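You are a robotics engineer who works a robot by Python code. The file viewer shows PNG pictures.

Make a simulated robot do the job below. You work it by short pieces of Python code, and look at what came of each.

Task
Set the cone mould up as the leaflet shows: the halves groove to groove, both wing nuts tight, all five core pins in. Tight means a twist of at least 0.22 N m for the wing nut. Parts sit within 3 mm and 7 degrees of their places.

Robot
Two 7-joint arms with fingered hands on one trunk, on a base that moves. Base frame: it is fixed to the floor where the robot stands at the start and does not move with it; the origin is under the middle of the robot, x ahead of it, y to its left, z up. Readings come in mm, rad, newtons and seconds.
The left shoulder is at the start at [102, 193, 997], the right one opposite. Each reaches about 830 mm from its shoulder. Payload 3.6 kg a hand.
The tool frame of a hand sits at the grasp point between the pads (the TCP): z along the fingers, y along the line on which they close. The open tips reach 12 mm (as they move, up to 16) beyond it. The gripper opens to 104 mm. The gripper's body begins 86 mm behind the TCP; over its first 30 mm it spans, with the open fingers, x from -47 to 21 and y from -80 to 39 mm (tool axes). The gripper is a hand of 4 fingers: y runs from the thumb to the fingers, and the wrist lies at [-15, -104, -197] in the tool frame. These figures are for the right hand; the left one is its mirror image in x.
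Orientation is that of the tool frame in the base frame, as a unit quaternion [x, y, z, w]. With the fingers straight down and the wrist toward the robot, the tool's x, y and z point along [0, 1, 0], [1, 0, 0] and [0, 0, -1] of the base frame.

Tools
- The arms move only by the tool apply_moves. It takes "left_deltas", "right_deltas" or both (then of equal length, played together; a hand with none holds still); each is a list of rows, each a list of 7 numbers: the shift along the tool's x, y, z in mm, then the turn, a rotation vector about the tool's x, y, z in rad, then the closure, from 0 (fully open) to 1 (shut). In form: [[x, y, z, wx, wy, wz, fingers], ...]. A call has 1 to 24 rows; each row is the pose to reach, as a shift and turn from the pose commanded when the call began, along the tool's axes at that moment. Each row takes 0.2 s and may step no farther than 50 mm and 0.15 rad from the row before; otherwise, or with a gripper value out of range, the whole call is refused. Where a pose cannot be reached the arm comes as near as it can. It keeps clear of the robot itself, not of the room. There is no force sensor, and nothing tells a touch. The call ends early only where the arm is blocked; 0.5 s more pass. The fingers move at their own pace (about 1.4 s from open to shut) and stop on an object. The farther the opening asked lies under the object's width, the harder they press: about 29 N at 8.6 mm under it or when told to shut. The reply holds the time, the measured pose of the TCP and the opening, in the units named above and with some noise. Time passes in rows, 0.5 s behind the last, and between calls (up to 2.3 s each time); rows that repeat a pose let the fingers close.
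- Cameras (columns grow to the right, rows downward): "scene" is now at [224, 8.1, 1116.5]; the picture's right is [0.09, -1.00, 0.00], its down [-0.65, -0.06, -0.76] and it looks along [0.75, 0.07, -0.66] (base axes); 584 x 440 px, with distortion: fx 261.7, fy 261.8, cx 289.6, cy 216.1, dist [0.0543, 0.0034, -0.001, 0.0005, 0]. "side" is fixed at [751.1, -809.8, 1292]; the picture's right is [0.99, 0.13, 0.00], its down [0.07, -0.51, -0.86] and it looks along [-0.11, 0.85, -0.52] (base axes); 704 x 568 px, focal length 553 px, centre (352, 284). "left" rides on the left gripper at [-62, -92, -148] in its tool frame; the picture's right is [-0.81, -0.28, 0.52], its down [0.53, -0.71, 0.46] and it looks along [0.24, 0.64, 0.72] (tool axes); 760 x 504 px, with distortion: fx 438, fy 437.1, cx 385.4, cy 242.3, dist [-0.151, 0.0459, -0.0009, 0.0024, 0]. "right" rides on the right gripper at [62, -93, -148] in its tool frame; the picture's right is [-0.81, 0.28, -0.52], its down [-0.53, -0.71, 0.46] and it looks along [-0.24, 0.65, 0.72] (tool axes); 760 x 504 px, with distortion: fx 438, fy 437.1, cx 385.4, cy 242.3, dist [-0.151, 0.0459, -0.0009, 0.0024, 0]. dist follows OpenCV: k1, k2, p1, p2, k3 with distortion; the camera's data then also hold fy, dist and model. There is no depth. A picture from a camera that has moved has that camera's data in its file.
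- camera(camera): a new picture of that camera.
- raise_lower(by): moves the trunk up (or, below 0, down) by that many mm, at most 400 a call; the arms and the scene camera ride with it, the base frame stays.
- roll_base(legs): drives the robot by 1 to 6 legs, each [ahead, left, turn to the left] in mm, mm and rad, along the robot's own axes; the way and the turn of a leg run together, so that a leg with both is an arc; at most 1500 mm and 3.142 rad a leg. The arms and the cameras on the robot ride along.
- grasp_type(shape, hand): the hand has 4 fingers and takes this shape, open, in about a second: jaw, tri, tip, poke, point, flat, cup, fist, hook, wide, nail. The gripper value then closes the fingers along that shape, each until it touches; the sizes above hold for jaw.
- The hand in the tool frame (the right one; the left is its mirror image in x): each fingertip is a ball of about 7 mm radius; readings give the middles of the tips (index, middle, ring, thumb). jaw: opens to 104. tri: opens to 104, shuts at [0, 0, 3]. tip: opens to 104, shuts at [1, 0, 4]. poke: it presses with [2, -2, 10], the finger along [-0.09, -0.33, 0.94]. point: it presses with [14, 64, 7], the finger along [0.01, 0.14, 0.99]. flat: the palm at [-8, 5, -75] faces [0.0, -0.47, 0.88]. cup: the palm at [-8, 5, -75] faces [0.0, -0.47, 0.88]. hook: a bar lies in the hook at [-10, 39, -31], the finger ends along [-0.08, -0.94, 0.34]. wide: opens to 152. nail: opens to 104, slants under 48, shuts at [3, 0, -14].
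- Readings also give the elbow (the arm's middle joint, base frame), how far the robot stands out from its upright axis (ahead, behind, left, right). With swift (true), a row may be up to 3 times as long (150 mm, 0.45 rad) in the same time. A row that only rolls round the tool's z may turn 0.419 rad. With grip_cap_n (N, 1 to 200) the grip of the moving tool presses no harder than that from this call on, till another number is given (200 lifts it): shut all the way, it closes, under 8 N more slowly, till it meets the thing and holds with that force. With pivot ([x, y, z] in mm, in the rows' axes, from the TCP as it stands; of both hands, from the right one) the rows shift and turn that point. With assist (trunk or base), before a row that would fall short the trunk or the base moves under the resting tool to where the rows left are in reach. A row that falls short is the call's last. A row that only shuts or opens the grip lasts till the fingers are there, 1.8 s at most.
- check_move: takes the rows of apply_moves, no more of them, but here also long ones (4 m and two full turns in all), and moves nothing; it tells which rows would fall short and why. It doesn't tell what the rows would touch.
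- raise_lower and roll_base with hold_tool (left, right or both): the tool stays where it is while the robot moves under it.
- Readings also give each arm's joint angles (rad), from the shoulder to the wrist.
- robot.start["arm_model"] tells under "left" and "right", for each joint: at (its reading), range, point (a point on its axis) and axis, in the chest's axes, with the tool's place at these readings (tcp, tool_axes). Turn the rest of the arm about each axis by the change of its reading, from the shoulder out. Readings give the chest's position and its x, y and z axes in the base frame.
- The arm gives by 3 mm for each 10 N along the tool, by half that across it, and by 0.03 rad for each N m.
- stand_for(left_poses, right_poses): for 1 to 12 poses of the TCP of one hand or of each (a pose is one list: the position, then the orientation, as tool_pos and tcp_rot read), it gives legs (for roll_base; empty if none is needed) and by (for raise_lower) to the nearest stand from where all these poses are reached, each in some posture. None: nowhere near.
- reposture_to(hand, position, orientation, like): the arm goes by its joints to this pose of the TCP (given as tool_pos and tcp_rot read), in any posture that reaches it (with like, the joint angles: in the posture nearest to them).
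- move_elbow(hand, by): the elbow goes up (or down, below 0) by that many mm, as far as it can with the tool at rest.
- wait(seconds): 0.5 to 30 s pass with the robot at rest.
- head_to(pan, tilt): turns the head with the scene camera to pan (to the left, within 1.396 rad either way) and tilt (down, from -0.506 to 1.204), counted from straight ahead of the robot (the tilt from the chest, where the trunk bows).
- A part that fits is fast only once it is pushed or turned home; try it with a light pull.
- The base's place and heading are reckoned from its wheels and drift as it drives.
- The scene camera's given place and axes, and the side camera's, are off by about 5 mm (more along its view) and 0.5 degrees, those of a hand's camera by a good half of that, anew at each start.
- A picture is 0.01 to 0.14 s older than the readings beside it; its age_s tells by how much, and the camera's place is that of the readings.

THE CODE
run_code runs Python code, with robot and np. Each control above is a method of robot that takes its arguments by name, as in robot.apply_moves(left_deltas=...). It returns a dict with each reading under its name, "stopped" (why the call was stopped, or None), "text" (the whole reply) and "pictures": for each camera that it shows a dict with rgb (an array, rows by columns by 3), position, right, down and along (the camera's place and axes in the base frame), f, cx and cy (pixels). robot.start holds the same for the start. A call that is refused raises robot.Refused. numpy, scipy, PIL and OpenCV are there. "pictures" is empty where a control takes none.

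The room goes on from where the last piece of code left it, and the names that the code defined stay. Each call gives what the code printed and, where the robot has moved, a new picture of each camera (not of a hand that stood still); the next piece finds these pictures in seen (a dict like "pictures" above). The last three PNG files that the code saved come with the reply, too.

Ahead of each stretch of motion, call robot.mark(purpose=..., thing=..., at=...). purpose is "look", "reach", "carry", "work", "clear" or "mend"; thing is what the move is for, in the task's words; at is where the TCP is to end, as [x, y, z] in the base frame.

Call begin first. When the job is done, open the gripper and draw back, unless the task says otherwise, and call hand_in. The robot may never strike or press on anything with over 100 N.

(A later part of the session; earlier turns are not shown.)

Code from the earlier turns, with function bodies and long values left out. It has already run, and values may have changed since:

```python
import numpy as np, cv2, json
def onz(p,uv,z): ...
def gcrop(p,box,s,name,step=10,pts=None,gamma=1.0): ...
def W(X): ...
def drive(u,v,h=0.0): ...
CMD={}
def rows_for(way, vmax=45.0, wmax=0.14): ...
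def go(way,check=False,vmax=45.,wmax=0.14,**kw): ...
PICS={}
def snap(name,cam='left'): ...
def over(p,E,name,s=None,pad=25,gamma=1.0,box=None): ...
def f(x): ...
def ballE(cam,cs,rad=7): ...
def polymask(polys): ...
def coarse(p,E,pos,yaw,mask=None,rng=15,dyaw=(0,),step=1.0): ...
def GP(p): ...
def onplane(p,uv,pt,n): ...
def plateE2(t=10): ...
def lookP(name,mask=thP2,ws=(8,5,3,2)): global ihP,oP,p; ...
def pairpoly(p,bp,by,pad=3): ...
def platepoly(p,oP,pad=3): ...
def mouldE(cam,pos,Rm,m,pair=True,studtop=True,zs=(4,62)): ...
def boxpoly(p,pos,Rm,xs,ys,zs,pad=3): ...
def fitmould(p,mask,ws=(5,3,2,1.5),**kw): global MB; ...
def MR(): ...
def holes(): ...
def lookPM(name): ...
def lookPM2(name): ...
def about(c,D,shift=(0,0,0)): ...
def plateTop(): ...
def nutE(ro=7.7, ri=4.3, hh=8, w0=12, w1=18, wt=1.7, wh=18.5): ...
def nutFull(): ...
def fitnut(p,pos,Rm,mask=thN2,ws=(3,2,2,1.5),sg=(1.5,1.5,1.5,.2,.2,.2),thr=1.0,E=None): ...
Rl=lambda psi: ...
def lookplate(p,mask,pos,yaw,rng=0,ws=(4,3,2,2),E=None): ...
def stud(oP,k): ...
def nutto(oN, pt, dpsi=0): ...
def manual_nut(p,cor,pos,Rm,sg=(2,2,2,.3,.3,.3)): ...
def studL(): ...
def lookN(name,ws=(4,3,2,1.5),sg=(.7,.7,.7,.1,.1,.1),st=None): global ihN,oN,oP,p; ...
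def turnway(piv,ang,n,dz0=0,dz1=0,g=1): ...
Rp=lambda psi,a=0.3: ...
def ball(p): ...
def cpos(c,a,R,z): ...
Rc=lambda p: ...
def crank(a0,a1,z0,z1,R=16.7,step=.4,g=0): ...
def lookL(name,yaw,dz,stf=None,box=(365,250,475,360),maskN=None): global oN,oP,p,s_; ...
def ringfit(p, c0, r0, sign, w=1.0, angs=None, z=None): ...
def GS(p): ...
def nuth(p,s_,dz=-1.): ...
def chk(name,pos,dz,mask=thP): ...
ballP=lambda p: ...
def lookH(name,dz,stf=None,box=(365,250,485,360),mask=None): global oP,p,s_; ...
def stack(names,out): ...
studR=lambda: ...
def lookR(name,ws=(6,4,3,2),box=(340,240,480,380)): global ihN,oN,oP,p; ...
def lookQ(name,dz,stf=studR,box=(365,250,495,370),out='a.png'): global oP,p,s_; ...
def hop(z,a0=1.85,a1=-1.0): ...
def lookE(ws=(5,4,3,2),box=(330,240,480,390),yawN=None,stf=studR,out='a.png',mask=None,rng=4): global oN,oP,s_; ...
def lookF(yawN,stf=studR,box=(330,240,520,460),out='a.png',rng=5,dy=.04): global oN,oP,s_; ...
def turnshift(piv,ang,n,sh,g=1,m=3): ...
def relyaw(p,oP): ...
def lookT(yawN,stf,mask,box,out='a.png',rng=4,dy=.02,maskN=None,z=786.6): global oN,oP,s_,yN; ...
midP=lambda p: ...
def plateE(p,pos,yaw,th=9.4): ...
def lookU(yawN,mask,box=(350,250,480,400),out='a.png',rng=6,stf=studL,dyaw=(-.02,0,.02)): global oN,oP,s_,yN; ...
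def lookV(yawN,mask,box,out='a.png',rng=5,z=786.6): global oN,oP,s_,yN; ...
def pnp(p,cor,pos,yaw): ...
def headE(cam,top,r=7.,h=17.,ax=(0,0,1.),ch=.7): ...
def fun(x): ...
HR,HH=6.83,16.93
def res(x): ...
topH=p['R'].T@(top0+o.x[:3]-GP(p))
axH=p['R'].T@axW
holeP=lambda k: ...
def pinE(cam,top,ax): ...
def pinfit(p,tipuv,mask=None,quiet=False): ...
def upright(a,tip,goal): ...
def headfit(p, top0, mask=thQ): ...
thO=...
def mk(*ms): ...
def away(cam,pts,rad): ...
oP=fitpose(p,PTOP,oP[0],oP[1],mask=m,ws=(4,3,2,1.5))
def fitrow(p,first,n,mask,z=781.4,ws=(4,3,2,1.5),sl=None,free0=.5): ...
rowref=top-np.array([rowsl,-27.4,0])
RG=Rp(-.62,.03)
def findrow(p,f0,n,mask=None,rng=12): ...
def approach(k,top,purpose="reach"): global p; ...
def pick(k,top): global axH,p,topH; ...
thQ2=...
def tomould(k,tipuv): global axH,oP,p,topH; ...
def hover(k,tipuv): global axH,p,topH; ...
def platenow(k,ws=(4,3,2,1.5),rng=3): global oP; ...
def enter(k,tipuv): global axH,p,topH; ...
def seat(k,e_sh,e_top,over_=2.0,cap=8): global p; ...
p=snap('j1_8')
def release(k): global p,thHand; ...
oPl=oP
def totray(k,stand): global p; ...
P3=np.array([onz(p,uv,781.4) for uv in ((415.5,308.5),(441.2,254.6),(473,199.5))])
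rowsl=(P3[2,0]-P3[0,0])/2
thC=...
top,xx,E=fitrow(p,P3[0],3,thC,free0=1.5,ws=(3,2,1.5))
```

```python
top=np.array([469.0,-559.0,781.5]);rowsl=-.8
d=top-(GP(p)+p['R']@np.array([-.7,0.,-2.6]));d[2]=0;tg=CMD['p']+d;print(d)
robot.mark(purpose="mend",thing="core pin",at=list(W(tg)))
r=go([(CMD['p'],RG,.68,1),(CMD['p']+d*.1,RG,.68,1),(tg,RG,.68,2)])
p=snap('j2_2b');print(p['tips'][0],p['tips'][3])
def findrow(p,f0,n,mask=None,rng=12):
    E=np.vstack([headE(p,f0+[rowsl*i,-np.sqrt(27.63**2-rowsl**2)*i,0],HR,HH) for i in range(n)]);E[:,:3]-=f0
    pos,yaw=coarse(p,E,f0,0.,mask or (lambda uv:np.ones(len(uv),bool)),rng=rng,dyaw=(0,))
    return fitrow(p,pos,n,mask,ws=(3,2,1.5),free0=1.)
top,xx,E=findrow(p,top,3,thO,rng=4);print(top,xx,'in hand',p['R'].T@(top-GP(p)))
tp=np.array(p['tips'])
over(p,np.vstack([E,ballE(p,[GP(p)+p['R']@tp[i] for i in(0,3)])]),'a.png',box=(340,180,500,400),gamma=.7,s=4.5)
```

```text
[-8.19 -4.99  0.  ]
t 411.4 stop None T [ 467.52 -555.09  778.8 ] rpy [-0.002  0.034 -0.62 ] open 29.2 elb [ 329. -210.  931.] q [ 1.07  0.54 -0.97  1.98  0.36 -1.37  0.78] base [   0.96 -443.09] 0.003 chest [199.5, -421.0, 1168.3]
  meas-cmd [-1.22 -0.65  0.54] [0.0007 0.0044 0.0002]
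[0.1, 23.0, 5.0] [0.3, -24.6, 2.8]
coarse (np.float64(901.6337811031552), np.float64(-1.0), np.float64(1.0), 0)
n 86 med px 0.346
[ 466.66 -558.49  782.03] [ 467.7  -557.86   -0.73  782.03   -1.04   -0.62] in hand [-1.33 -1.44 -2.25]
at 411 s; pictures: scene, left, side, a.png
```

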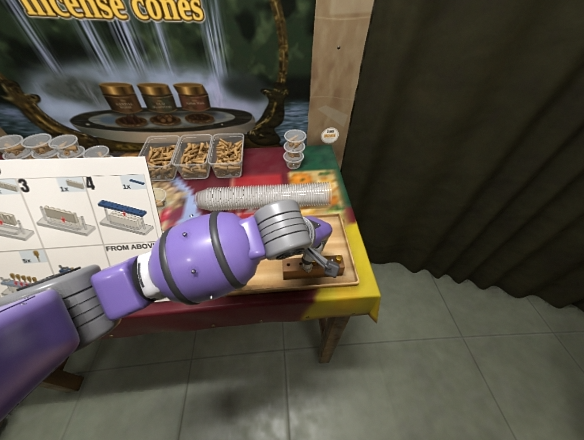

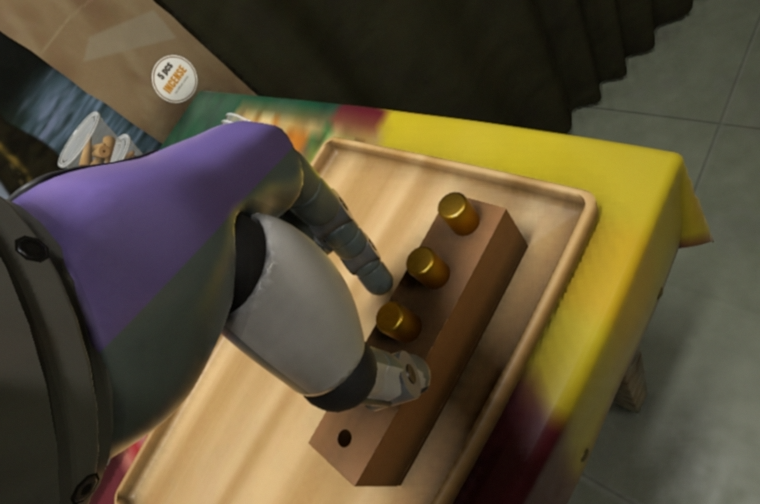

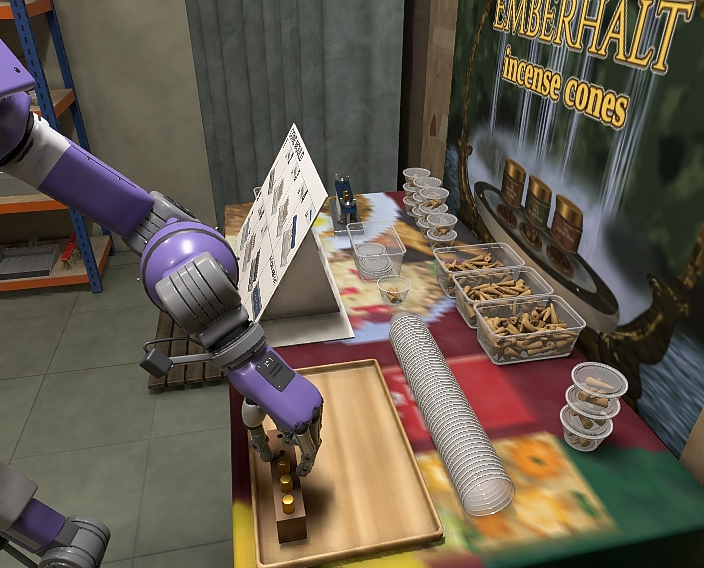

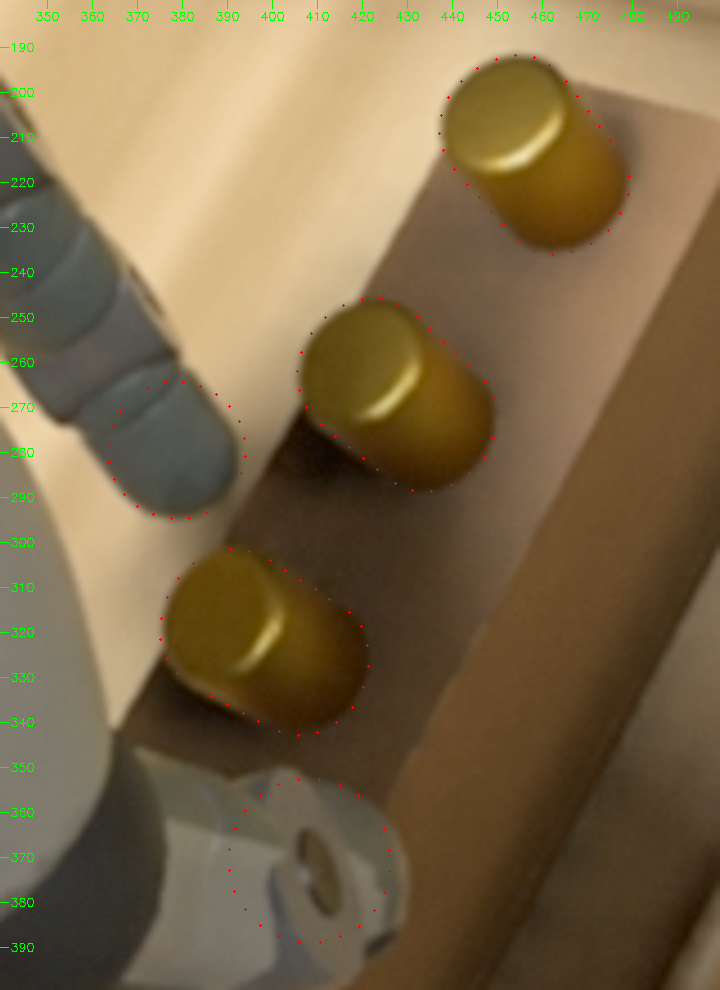

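```python
def closelift(k,top):
    global p,topH,axH
    e=p['R'].T@(top-GP(p))-np.array([-.5,-.5,-2.6]);print('err',e);assert abs(e[0])<4.5
    d=p['R']@np.array([e[0],e[1]*.5,0]);d[2]=0;tg=CMD['p']+d
    robot.mark(purpose="reach",thing="core pin",at=list(W(tg)))
    r=go(([(tg,RG,.68,1)] if abs(e[0])>1.2 else [])+[(tg,RG,1,1),(tg,RG,1,2)],grip_cap_n=8)
    p=snap('j%d_2c'%k);print(p['tips'][0],p['tips'][3])
    t,xx,E=fitrow(p,top,5-k,thQ2,free0=1.5);topH=p['R'].T@(t-GP(p));axH=np.array([0,.04,-1.]);axH/=np.linalg.norm(axH);print('top in hand',topH,t)
    over(p,E,'a.png',box=(350,230,480,360),gamma=.7,s=6)
    w=p['tips'][0][1]-p['tips'][3][1]
    assert 20<w<28 and p['tips'][3][1]>-16 and abs(topH[0]+1)<2.2 and -6<topH[2]<-.5
    robot.mark(purpose="carry",thing="core pin",at=list(W(oPl[0]+[0,22*(k-2),13])))
    r=go([(tg+[0,0,8],RG,1,1),(tg+[0,0,50],RG,1,3)])
    p=snap('j%d_3'%k);print(p['tips'][0],p['tips'][3])
    gcrop(p,(360,280,470,390),8,'b.png',step=10,gamma=.7)
rowsl=xx[2];rowref=np.r_[xx[:2],781.4]-2*np.array([rowsl,-27.42,0])
closelift(2,top)
```

```text
err [-0.83 -0.94  0.35]
t 413.3 stop None T [ 466.81 -556.22  778.5 ] rpy [-0.002  0.034 -0.62 ] open 7.3 elb [ 330. -209.  930.] q [ 1.07  0.54 -0.97  1.98  0.35 -1.37  0.78] base [   0.96 -443.09] 0.003 chest [199.6, -420.9, 1168.3]
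  meas-cmd [-1.07 -1.38  0.24] [0.0007 0.0044 0.0002]
[-0.5, 10.3, 4.0] [0.2, -14.1, 3.5]
n 75 med px 0.383
top in hand [-0.38 -2.6  -2.78] [ 464.91 -558.26  781.91]
t 414.5 stop None T [ 468.02 -555.48  830.2 ] rpy [-0.002  0.034 -0.62 ] open 7.7 elb [ 344. -211.  943.] q [ 1.14  0.53 -0.92  2.07  0.44 -1.51  0.77] base [   0.96 -443.09] 0.003 chest [199.5, -421.0, 1168.3]
  meas-cmd [ 0.14 -0.63  1.94] [0.0007 0.0044 0.0002]
[-0.5, 10.3, 4.0] [0.2, -14.1, 3.5]
at 415 s; pictures: scene, left, side, a.png, b.png
```

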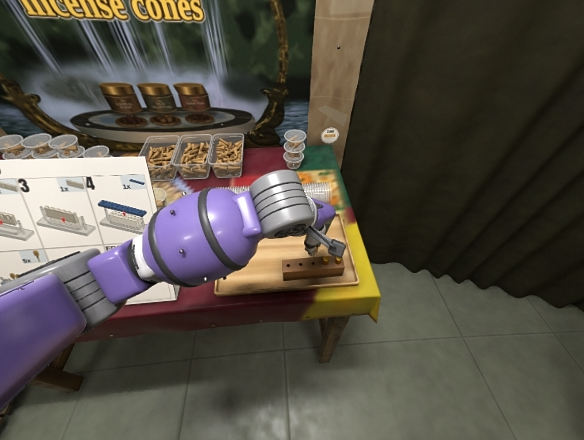

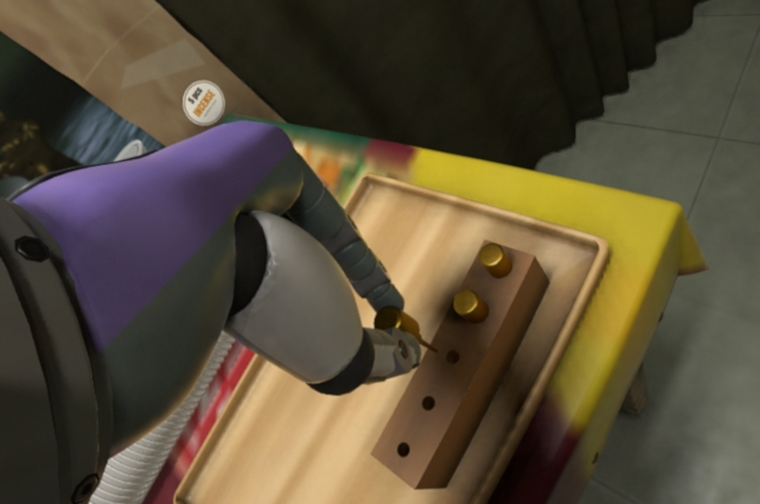

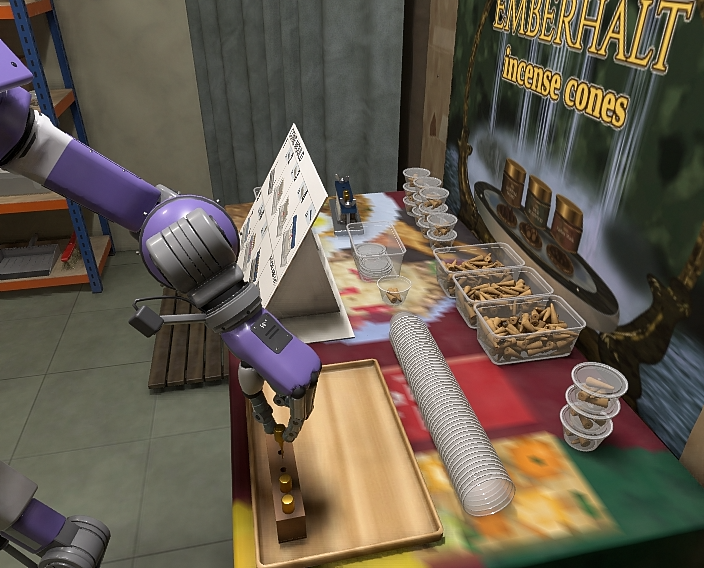

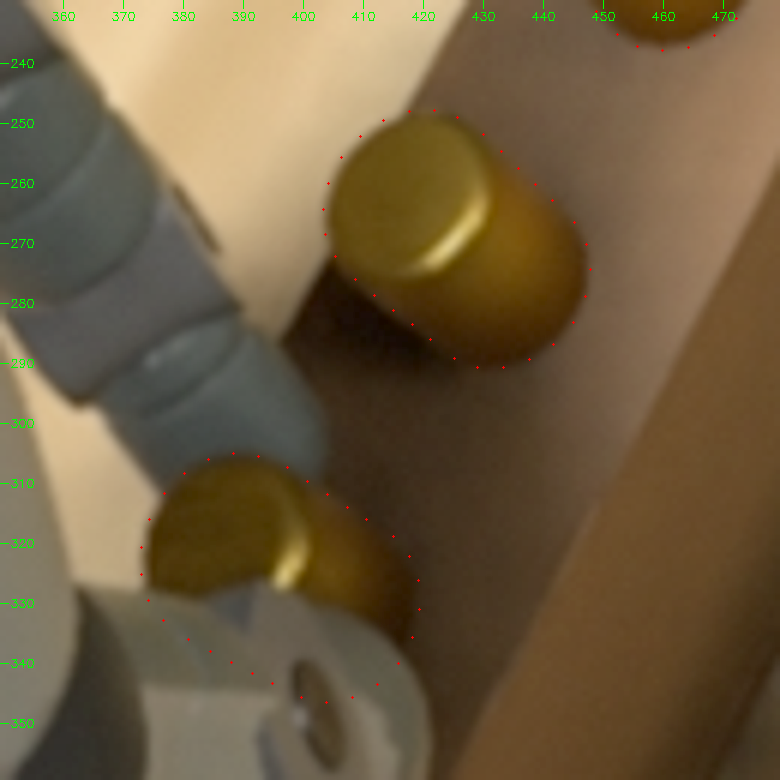

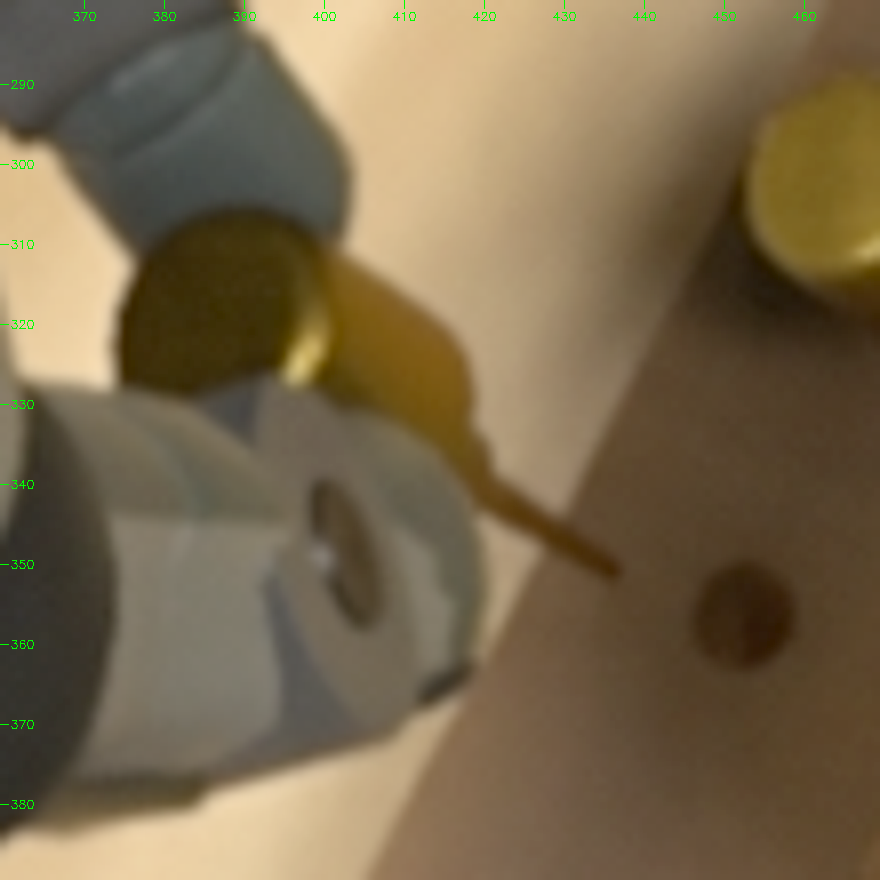

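```python
tomould(2,(436.7,351.1))
```

```text
n 16 med px 0.241
 top in hand [-0.11 -2.16 -2.11] axis [-0.002, -0.018, 1.0] tip in hand [ 0.79 -0.89 48.67]
axis in hand [-0.018, -0.025, -1.0]
t 416.7 stop None T [ 541.73 -383.25 1069.3 ] rpy [-0.021  0.028 -0.622] open 7.7 elb [ 381. -113. 1078.] q [ 1.52  0.94 -0.44  2.05  1.22 -1.76  0.49] base [   0.96 -443.09] 0.003 chest [199.8, -421.1, 1167.4]
  meas-cmd [1.73 1.75 1.3 ] [-0.0008  0.0047 -0.0011]
t 422.5 stop None T [ 664.25  215.96 1069.9 ] rpy [-0.02   0.027 -0.612] open 6.7 elb [ 505.  484. 1075.] q [ 1.52  0.94 -0.44  2.06  1.22 -1.76  0.49] base [123.27 150.68] 0.011 chest [121.5, 183.0, 1167.2]
[-0.8, 11.0, 4.6] [0.2, -14.1, 3.5]
coarse (np.float64(1509.4990616770824), np.float64(4.0), np.float64(1.0), 0)
n 85 med px 0.215
 pos [702.14 239.56 786.6 ] yaw -0.1078 tilt 0.0000 -0.0000 sd [0.067 0.087 0.001 0.002 0.    0.   ]
at 423 s; pictures: scene, right, left, side, b.png, a.png, c.png
```

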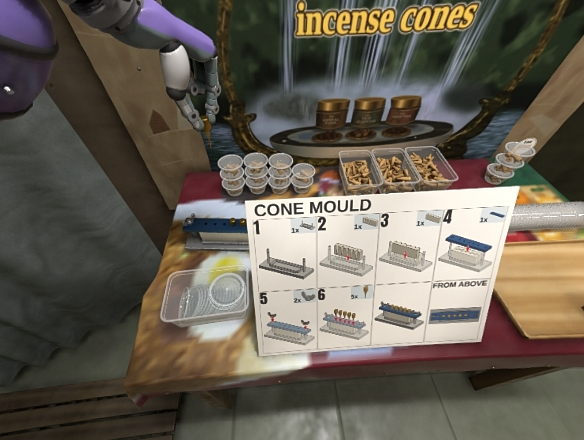

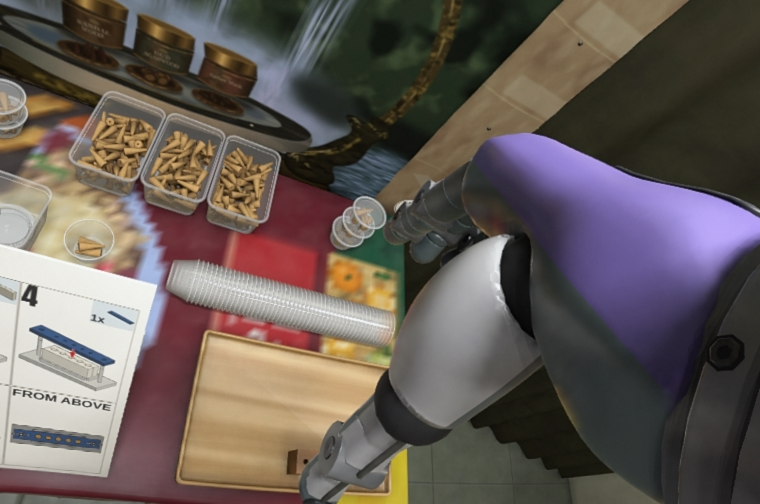

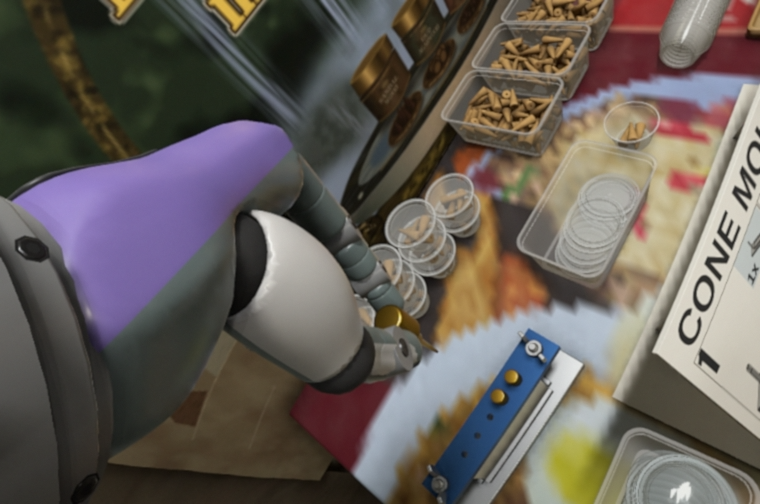

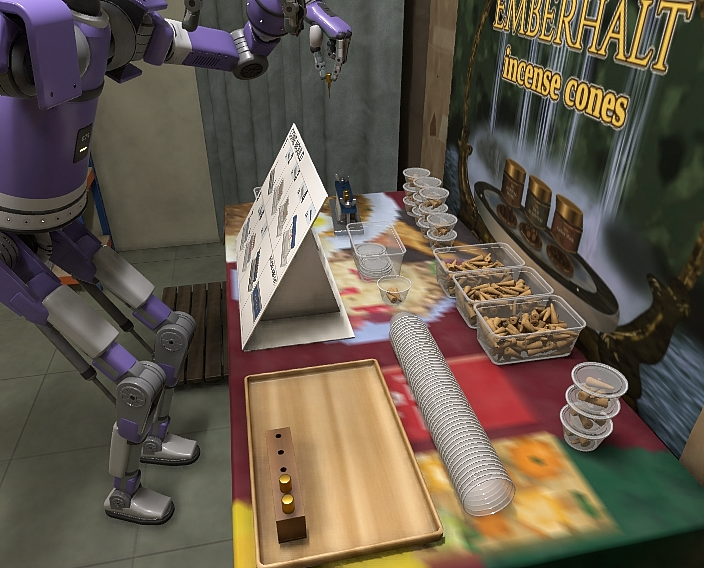

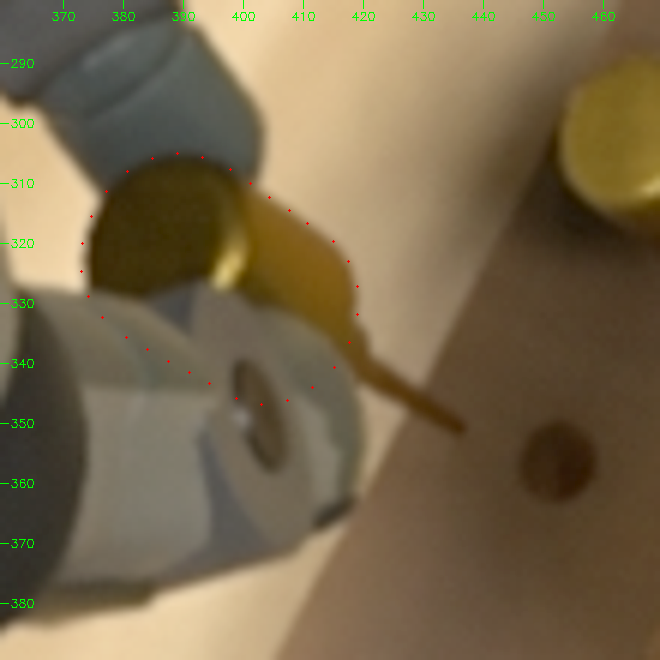

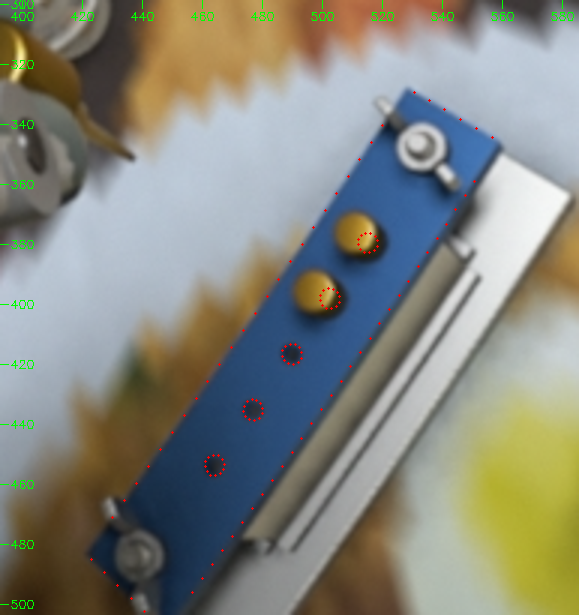

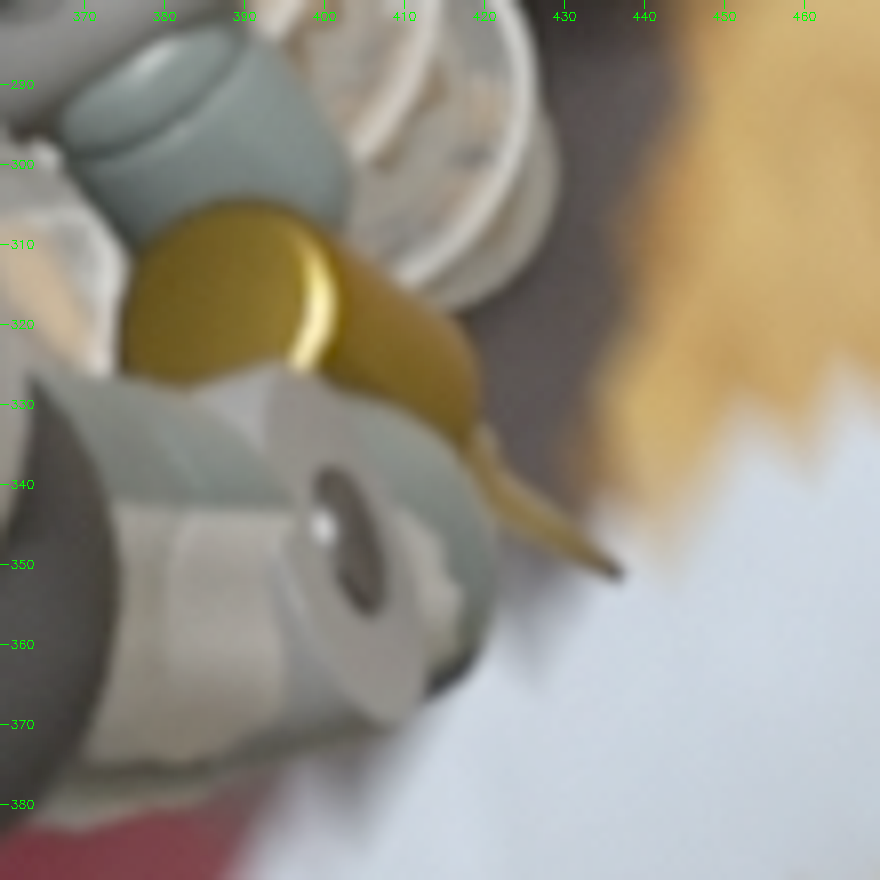

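```python
hover(2,(437.0,351.5))
```

```text
n 16 med px 0.222
 top in hand [-0.94 -1.79 -1.39] axis [0.017, -0.009, 1.0] tip in hand [-0.06 -1.37 49.4 ]
[703.19 241.97 841.11]
t 424.2 stop None T [703.02 242.36 840.2 ] rpy [-0.022  0.011 -0.616] open 6.8 elb [426. 518. 999.] q [ 0.92  0.98 -0.46  1.9   0.92 -1.13  0.28] base [123.25 150.9 ] 0.011 chest [120.6, 183.2, 1168.4]
  meas-cmd [-0.17  0.39 -0.91] [-0.0018  0.005  -0.0039]
[-0.8, 11.0, 4.6] [0.2, -14.1, 3.5]
at 424 s; pictures: scene, left, side, b.png, c.png
```

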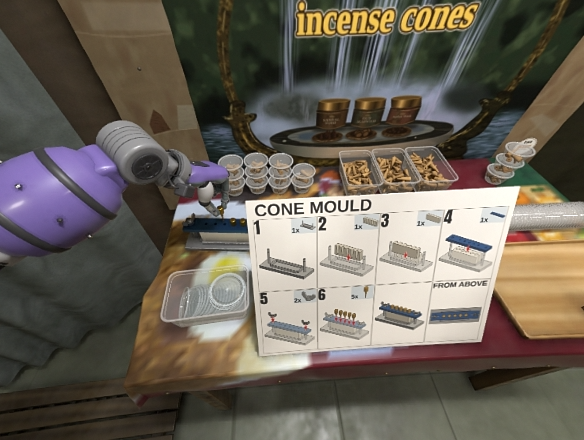

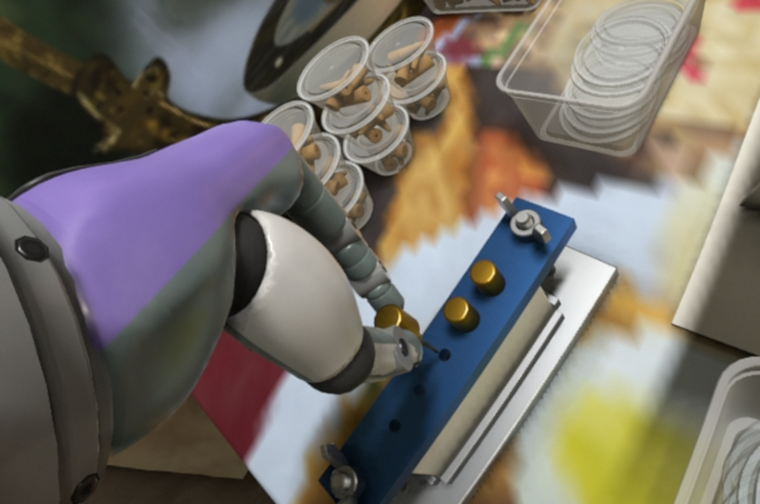

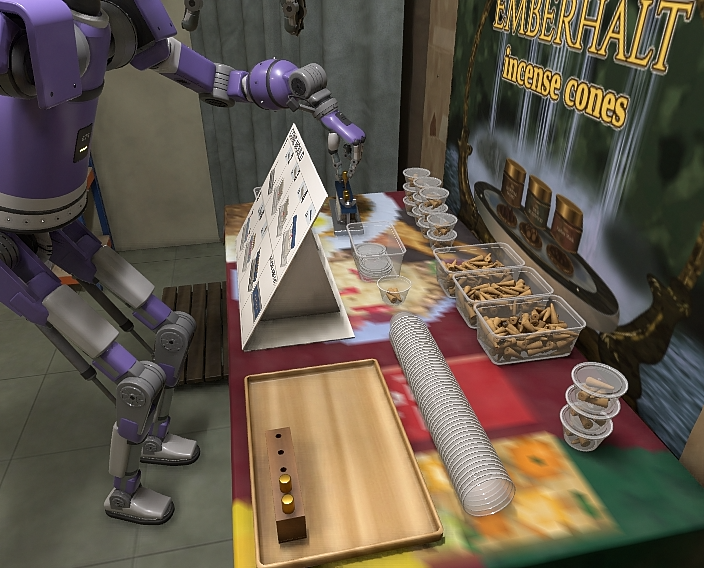

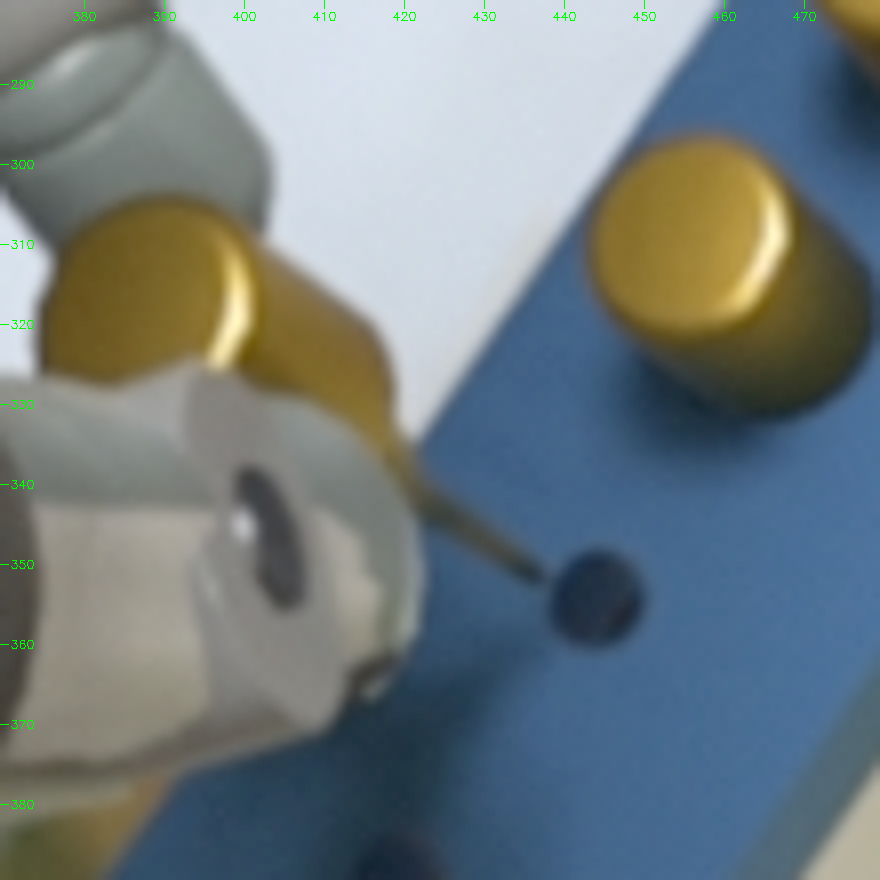

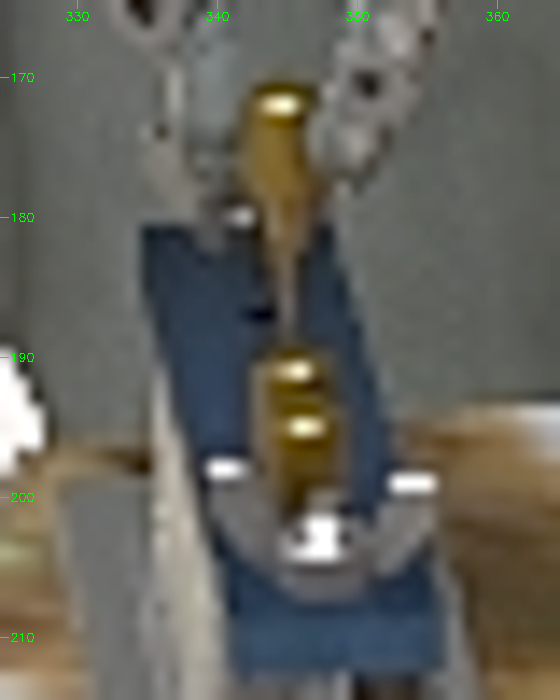

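```python
e_sh,e_top=enter(2,(437.0,351.8))
```

```text
coarse (np.float64(758.0230187329812), np.float64(-1.0), np.float64(-1.0), 0)
n 79 med px 0.092
 pos [701.11 238.82 787.6 ] yaw -0.1076 tilt -0.0000 0.0000 sd [0.119 0.055 0.232 0.001 0.    0.   ]
n 16 med px 0.155
 top in hand [-0.24 -1.3  -1.18] axis [0.01, -0.007, 1.0] tip in hand [ 0.88 -1.34 49.6 ]
tip-hole [1.27 0.78 5.77] top-hole [ 1.76  0.41 56.57]
[-1.73 -0.43 -0.79]
t 425.5 stop None T [701.6  242.54 819.9 ] rpy [-0.018 -0.004 -0.614] open 6.8 elb [420. 518. 991.] q [ 0.87  0.97 -0.47  1.89  0.88 -1.07  0.27] base [123.25 150.9 ] 0.011 chest [120.7, 183.2, 1168.3]
  meas-cmd [0.14 1.   0.57] [-0.0003  0.0001 -0.0025]
[-0.8, 11.0, 4.6] [0.2, -14.1, 3.5]
coarse (np.float64(627.4031324891448), np.float64(1.0), np.float64(2.0), 0)
n 62 med px 0.114
 pos [702.05 240.69 787.16] yaw -0.1059 tilt -0.0000 0.0000 sd [0.135 0.064 0.233 0.001 0.    0.   ]
top-hole [ 0.12 -0.55 35.83] shoulder-hole [ 0.25 -0.52  9.83] at rim [ 0.29 -0.5   0.  ]
at 426 s; pictures: scene, left, side, a.png, b.png
```

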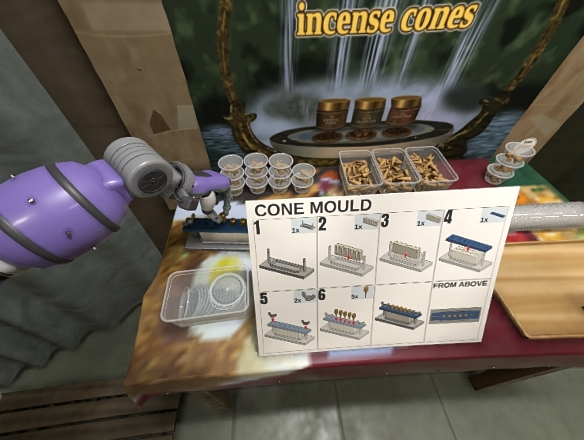

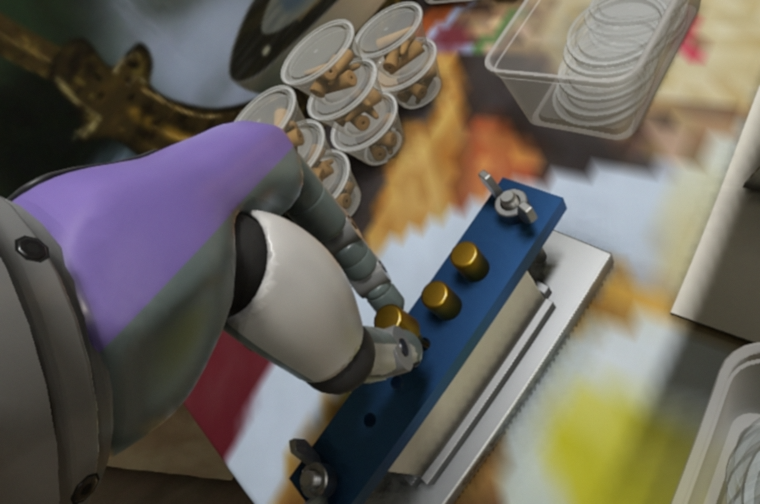

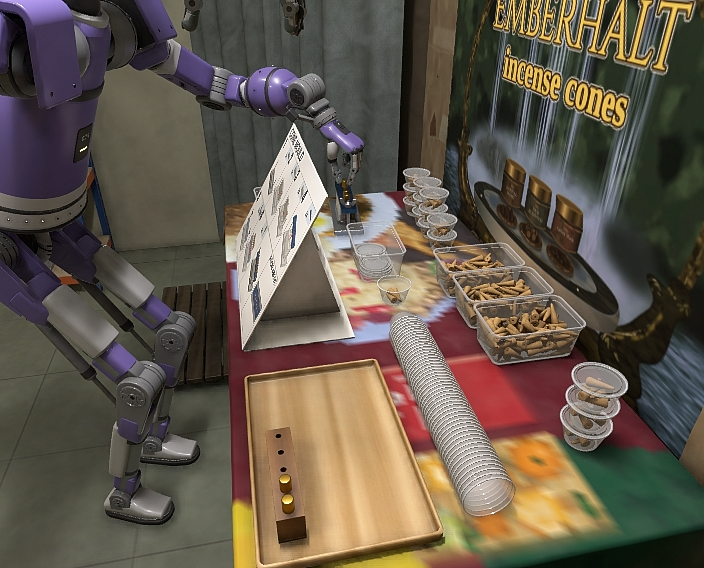

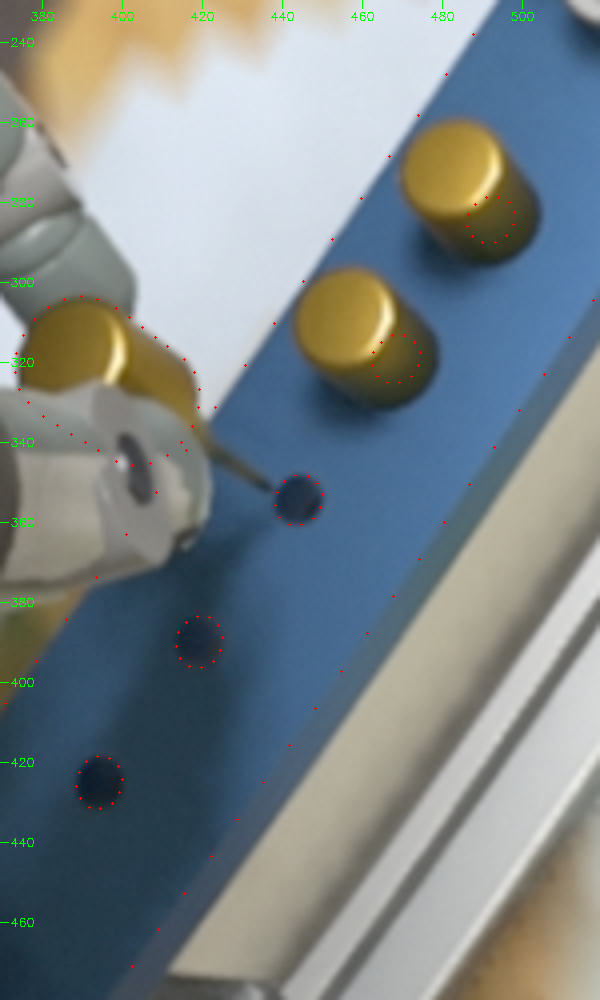

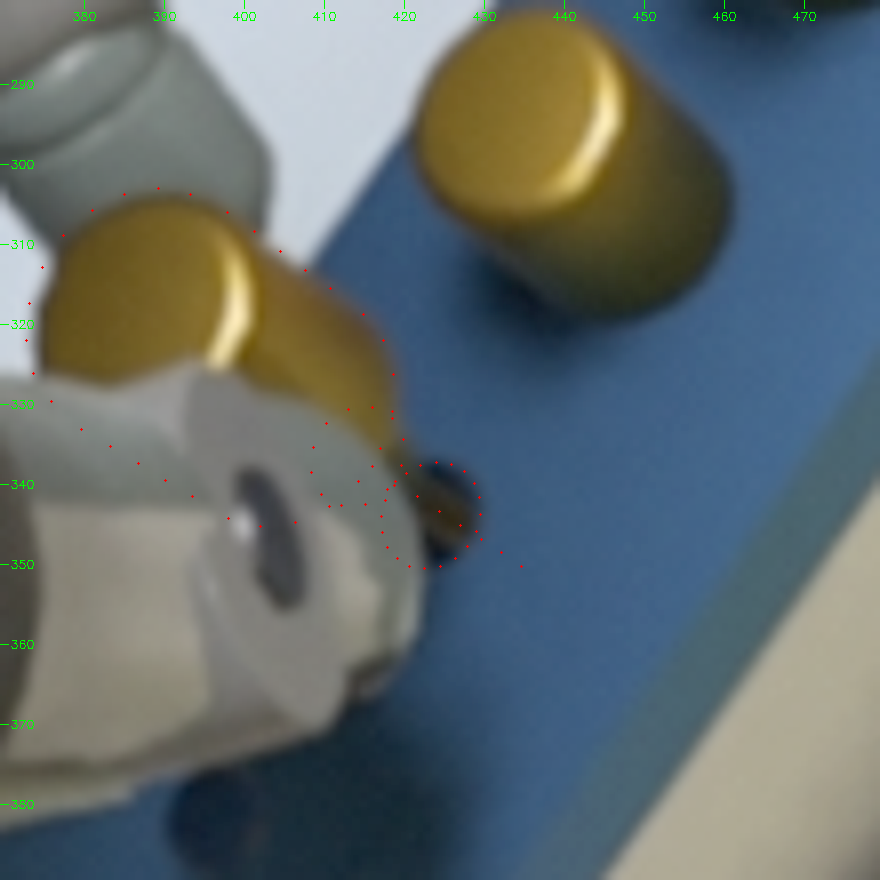

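```python
def seat2(k,e_sh,e_top):
    global p
    b=CMD['p']-np.r_[e_sh[:2],0];dz=e_top[2]-HH+2.
    robot.mark(purpose="work",thing="core pin",at=list(W(b-[0,0,dz])))
    r=go([(b+[0,0,-3],CMD['R'],1,1),(b+[0,0,-dz],CMD['R'],1,4)],grip_cap_n=8)
    p=snap('j%d_7'%k);print(p['tips'][0],p['tips'][3])
    platenow(k+1);h=holeP(k-2)
    t=GP(p)+p['R']@topH;print('top-hole by hand',t-h)
    xh,E=headfit(p,h+[0,0,HH],thQ2)
    over(p,np.vstack([headE(p,h+[0,0,HH],HR,HH)]),'b.png',box=(360,260,470,370),gamma=.7,s=7)
    assert (t-h)[2]<HH+1.5 and abs(xh[2])<1.6
    release(k)
seat2(2,e_sh,e_top)
```

```text
t 426.8 stop None T [701.07 243.14 800.4 ] rpy [-0.019 -0.006 -0.615] open 7.0 elb [416. 515. 985.] q [ 0.84  0.95 -0.48  1.85  0.86 -1.02  0.26] base [123.25 150.9 ] 0.011 chest [120.6, 183.1, 1168.4]
  meas-cmd [-0.14  1.09  1.97] [-0.0022 -0.0005 -0.0037]
[-0.8, 11.0, 4.6] [0.2, -14.1, 3.5]
coarse (np.float64(422.323541085667), np.float64(-1.0), np.float64(0.0), 0)
n 51 med px 0.111
 pos [700.88 240.16 786.54] yaw -0.1056 tilt -0.0000 0.0000 sd [0.102 0.066 0.159 0.001 0.    0.   ]
top-hole by hand [ 0.34 -0.06 15.63]
n 14 med px 0.1
 head offset [ 0.03 -0.15 -0.8  -0.   -0.  ] sd [0.24 0.1  0.34 0.01 0.01]
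t 428.0 stop None T [701.89 243.07 833.4 ] rpy [-0.018 -0.004 -0.613] open 34.6 elb [423. 517. 997.] q [ 0.89  0.99 -0.46  1.91  0.9  -1.1   0.28] base [123.25 150.9 ] 0.011 chest [120.7, 183.2, 1168.3]
  meas-cmd [0.68 1.01 0.97] [-0.0003  0.0001 -0.0009]
coarse (np.float64(580.7849995517597), np.float64(1.0), np.float64(0.0), 0)
n 56 med px 0.091
 pos [701.94 240.3  787.18] yaw -0.1086 tilt -0.0000 0.0000 sd [0.129 0.082 0.233 0.001 0.    0.   ]
n 27 med px 0.18
 head offset [ 0.07 -0.08 -0.08 -0.    0.01] sd [0.22 0.13 0.42 0.01 0.01]
n 27 med px 0.184
 head offset [ 0.24  0.6   0.68 -0.01 -0.01] sd [0.23 0.09 0.41 0.01 0.01]
n 22 med px 0.14
 head offset [ 0.05  0.29  0.13 -0.   -0.  ] sd [0.24 0.1  0.45 0.01 0.01]
at 428 s; pictures: scene, left, side, b.png, a.png
```

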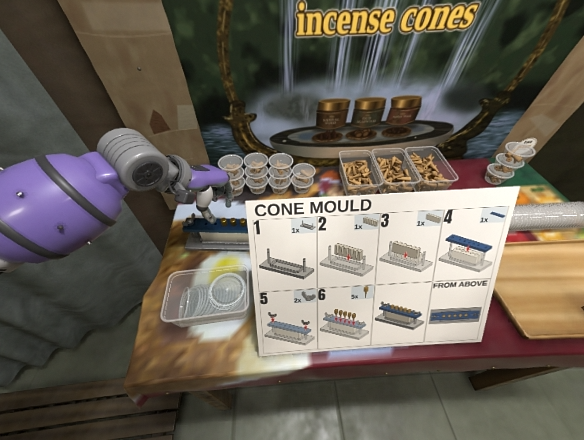

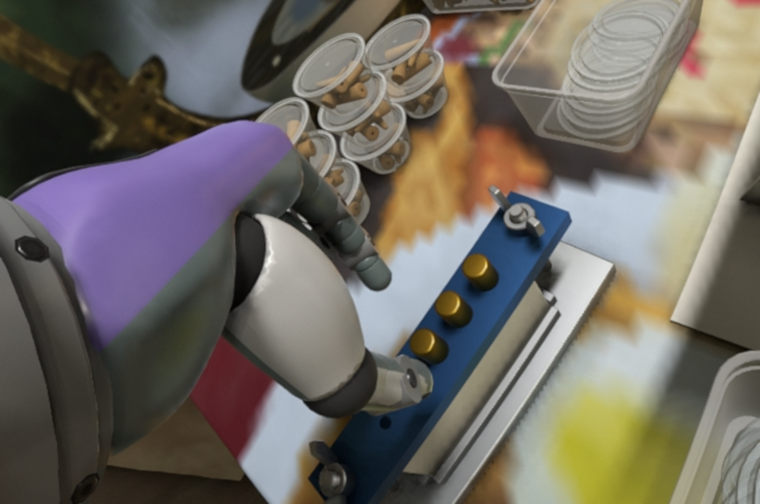

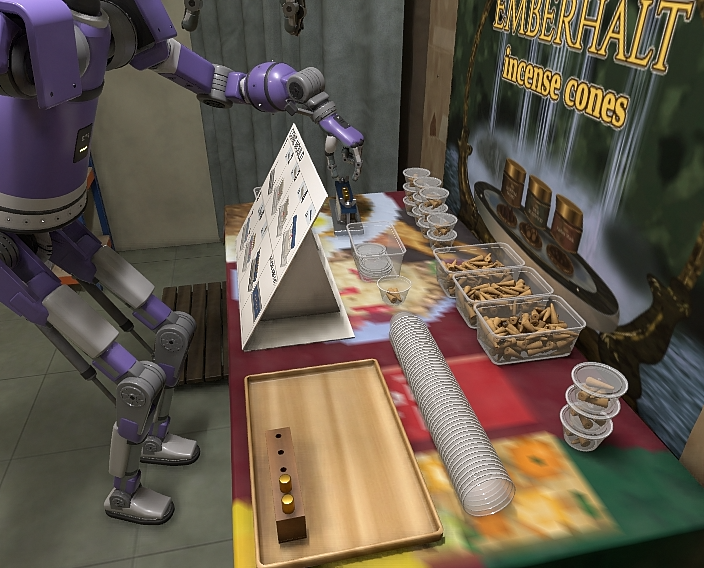

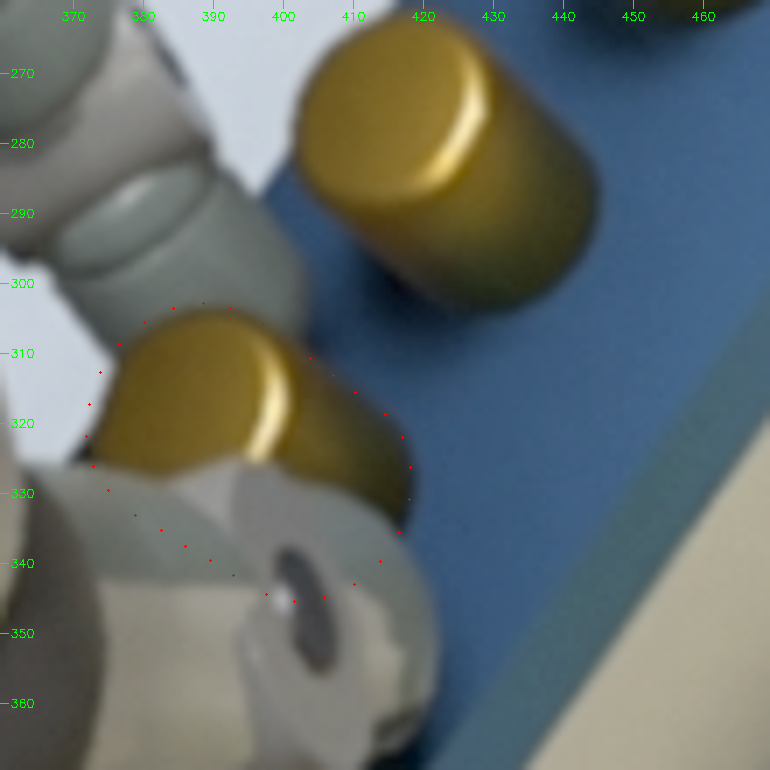

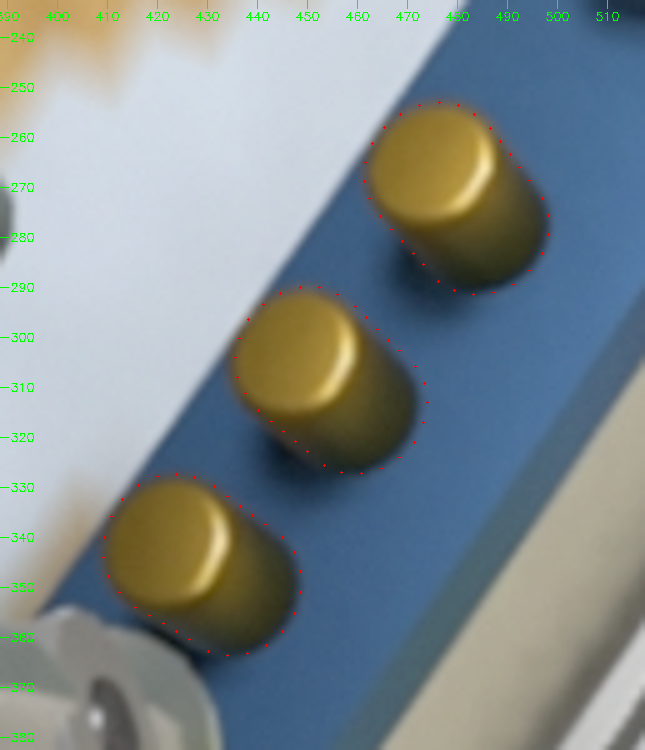

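```python
oPl=oP
def around(k,top):
    global p
    tg=np.r_[top[:2]+[-.5,3.],778.4]
    way=[(np.array([490,top[1]+40,900.]),RG,.66),(tg+[0,0,45],RG,.66),(tg+[0,0,18],RG,.66,1),(tg,RG,.66,2)]
    txt=robot.check_move(left_deltas=rows_for(way)[0])['text'];print(txt[:60]);assert 'every row is in reach' in txt
    robot.mark(purpose="reach",thing="core pin",at=list(W(tg)))
    r=go(way)
    p=snap('j%d_1'%k)
    top,xx,E=findrow(p,top,5-k,thO,rng=5);print('pin',top,xx,'in hand',p['R'].T@(top-GP(p)))
    tp=np.array(p['tips'])
    over(p,np.vstack([E,ballE(p,[GP(p)+p['R']@tp[i] for i in(0,3)])]),'c.png',box=(340,230,480,400),gamma=.7,s=5.5)
    return top
top=totray(3,(-10,-450))
```

```text
t 429.7 stop None T [ 670.54  206.99 1048.1 ] rpy [-0.001  0.028 -0.62 ] open 38.0 elb [ 499.  478. 1063.] q [ 1.47  0.9  -0.45  2.06  1.15 -1.74  0.47] base [123.21 150.81] 0.011 chest [120.7, 183.1, 1168.3]
  meas-cmd [-1.46  1.99  0.1 ] [-0.0019 -0.0006  0.0002]
t 435.7 stop None T [ 543.81 -383.66 1049.5 ] rpy [-0.003  0.03  -0.617] open 38.0 elb [ 374. -115. 1064.] q [ 1.47  0.9  -0.45  2.06  1.15 -1.74  0.47] base [  -1.78 -442.45] 0.016 chest [197.4, -419.1, 1166.9]
coarse (np.float64(785.2922565315713), np.float64(2.0), np.float64(7.0), 0)
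n 55 med px 0.177
pin [ 468.42 -578.24  781.38] [ 468.85 -578.32   -0.57  781.38   -0.43    0.08]
at 436 s; pictures: scene, right, left, side, b.png
```

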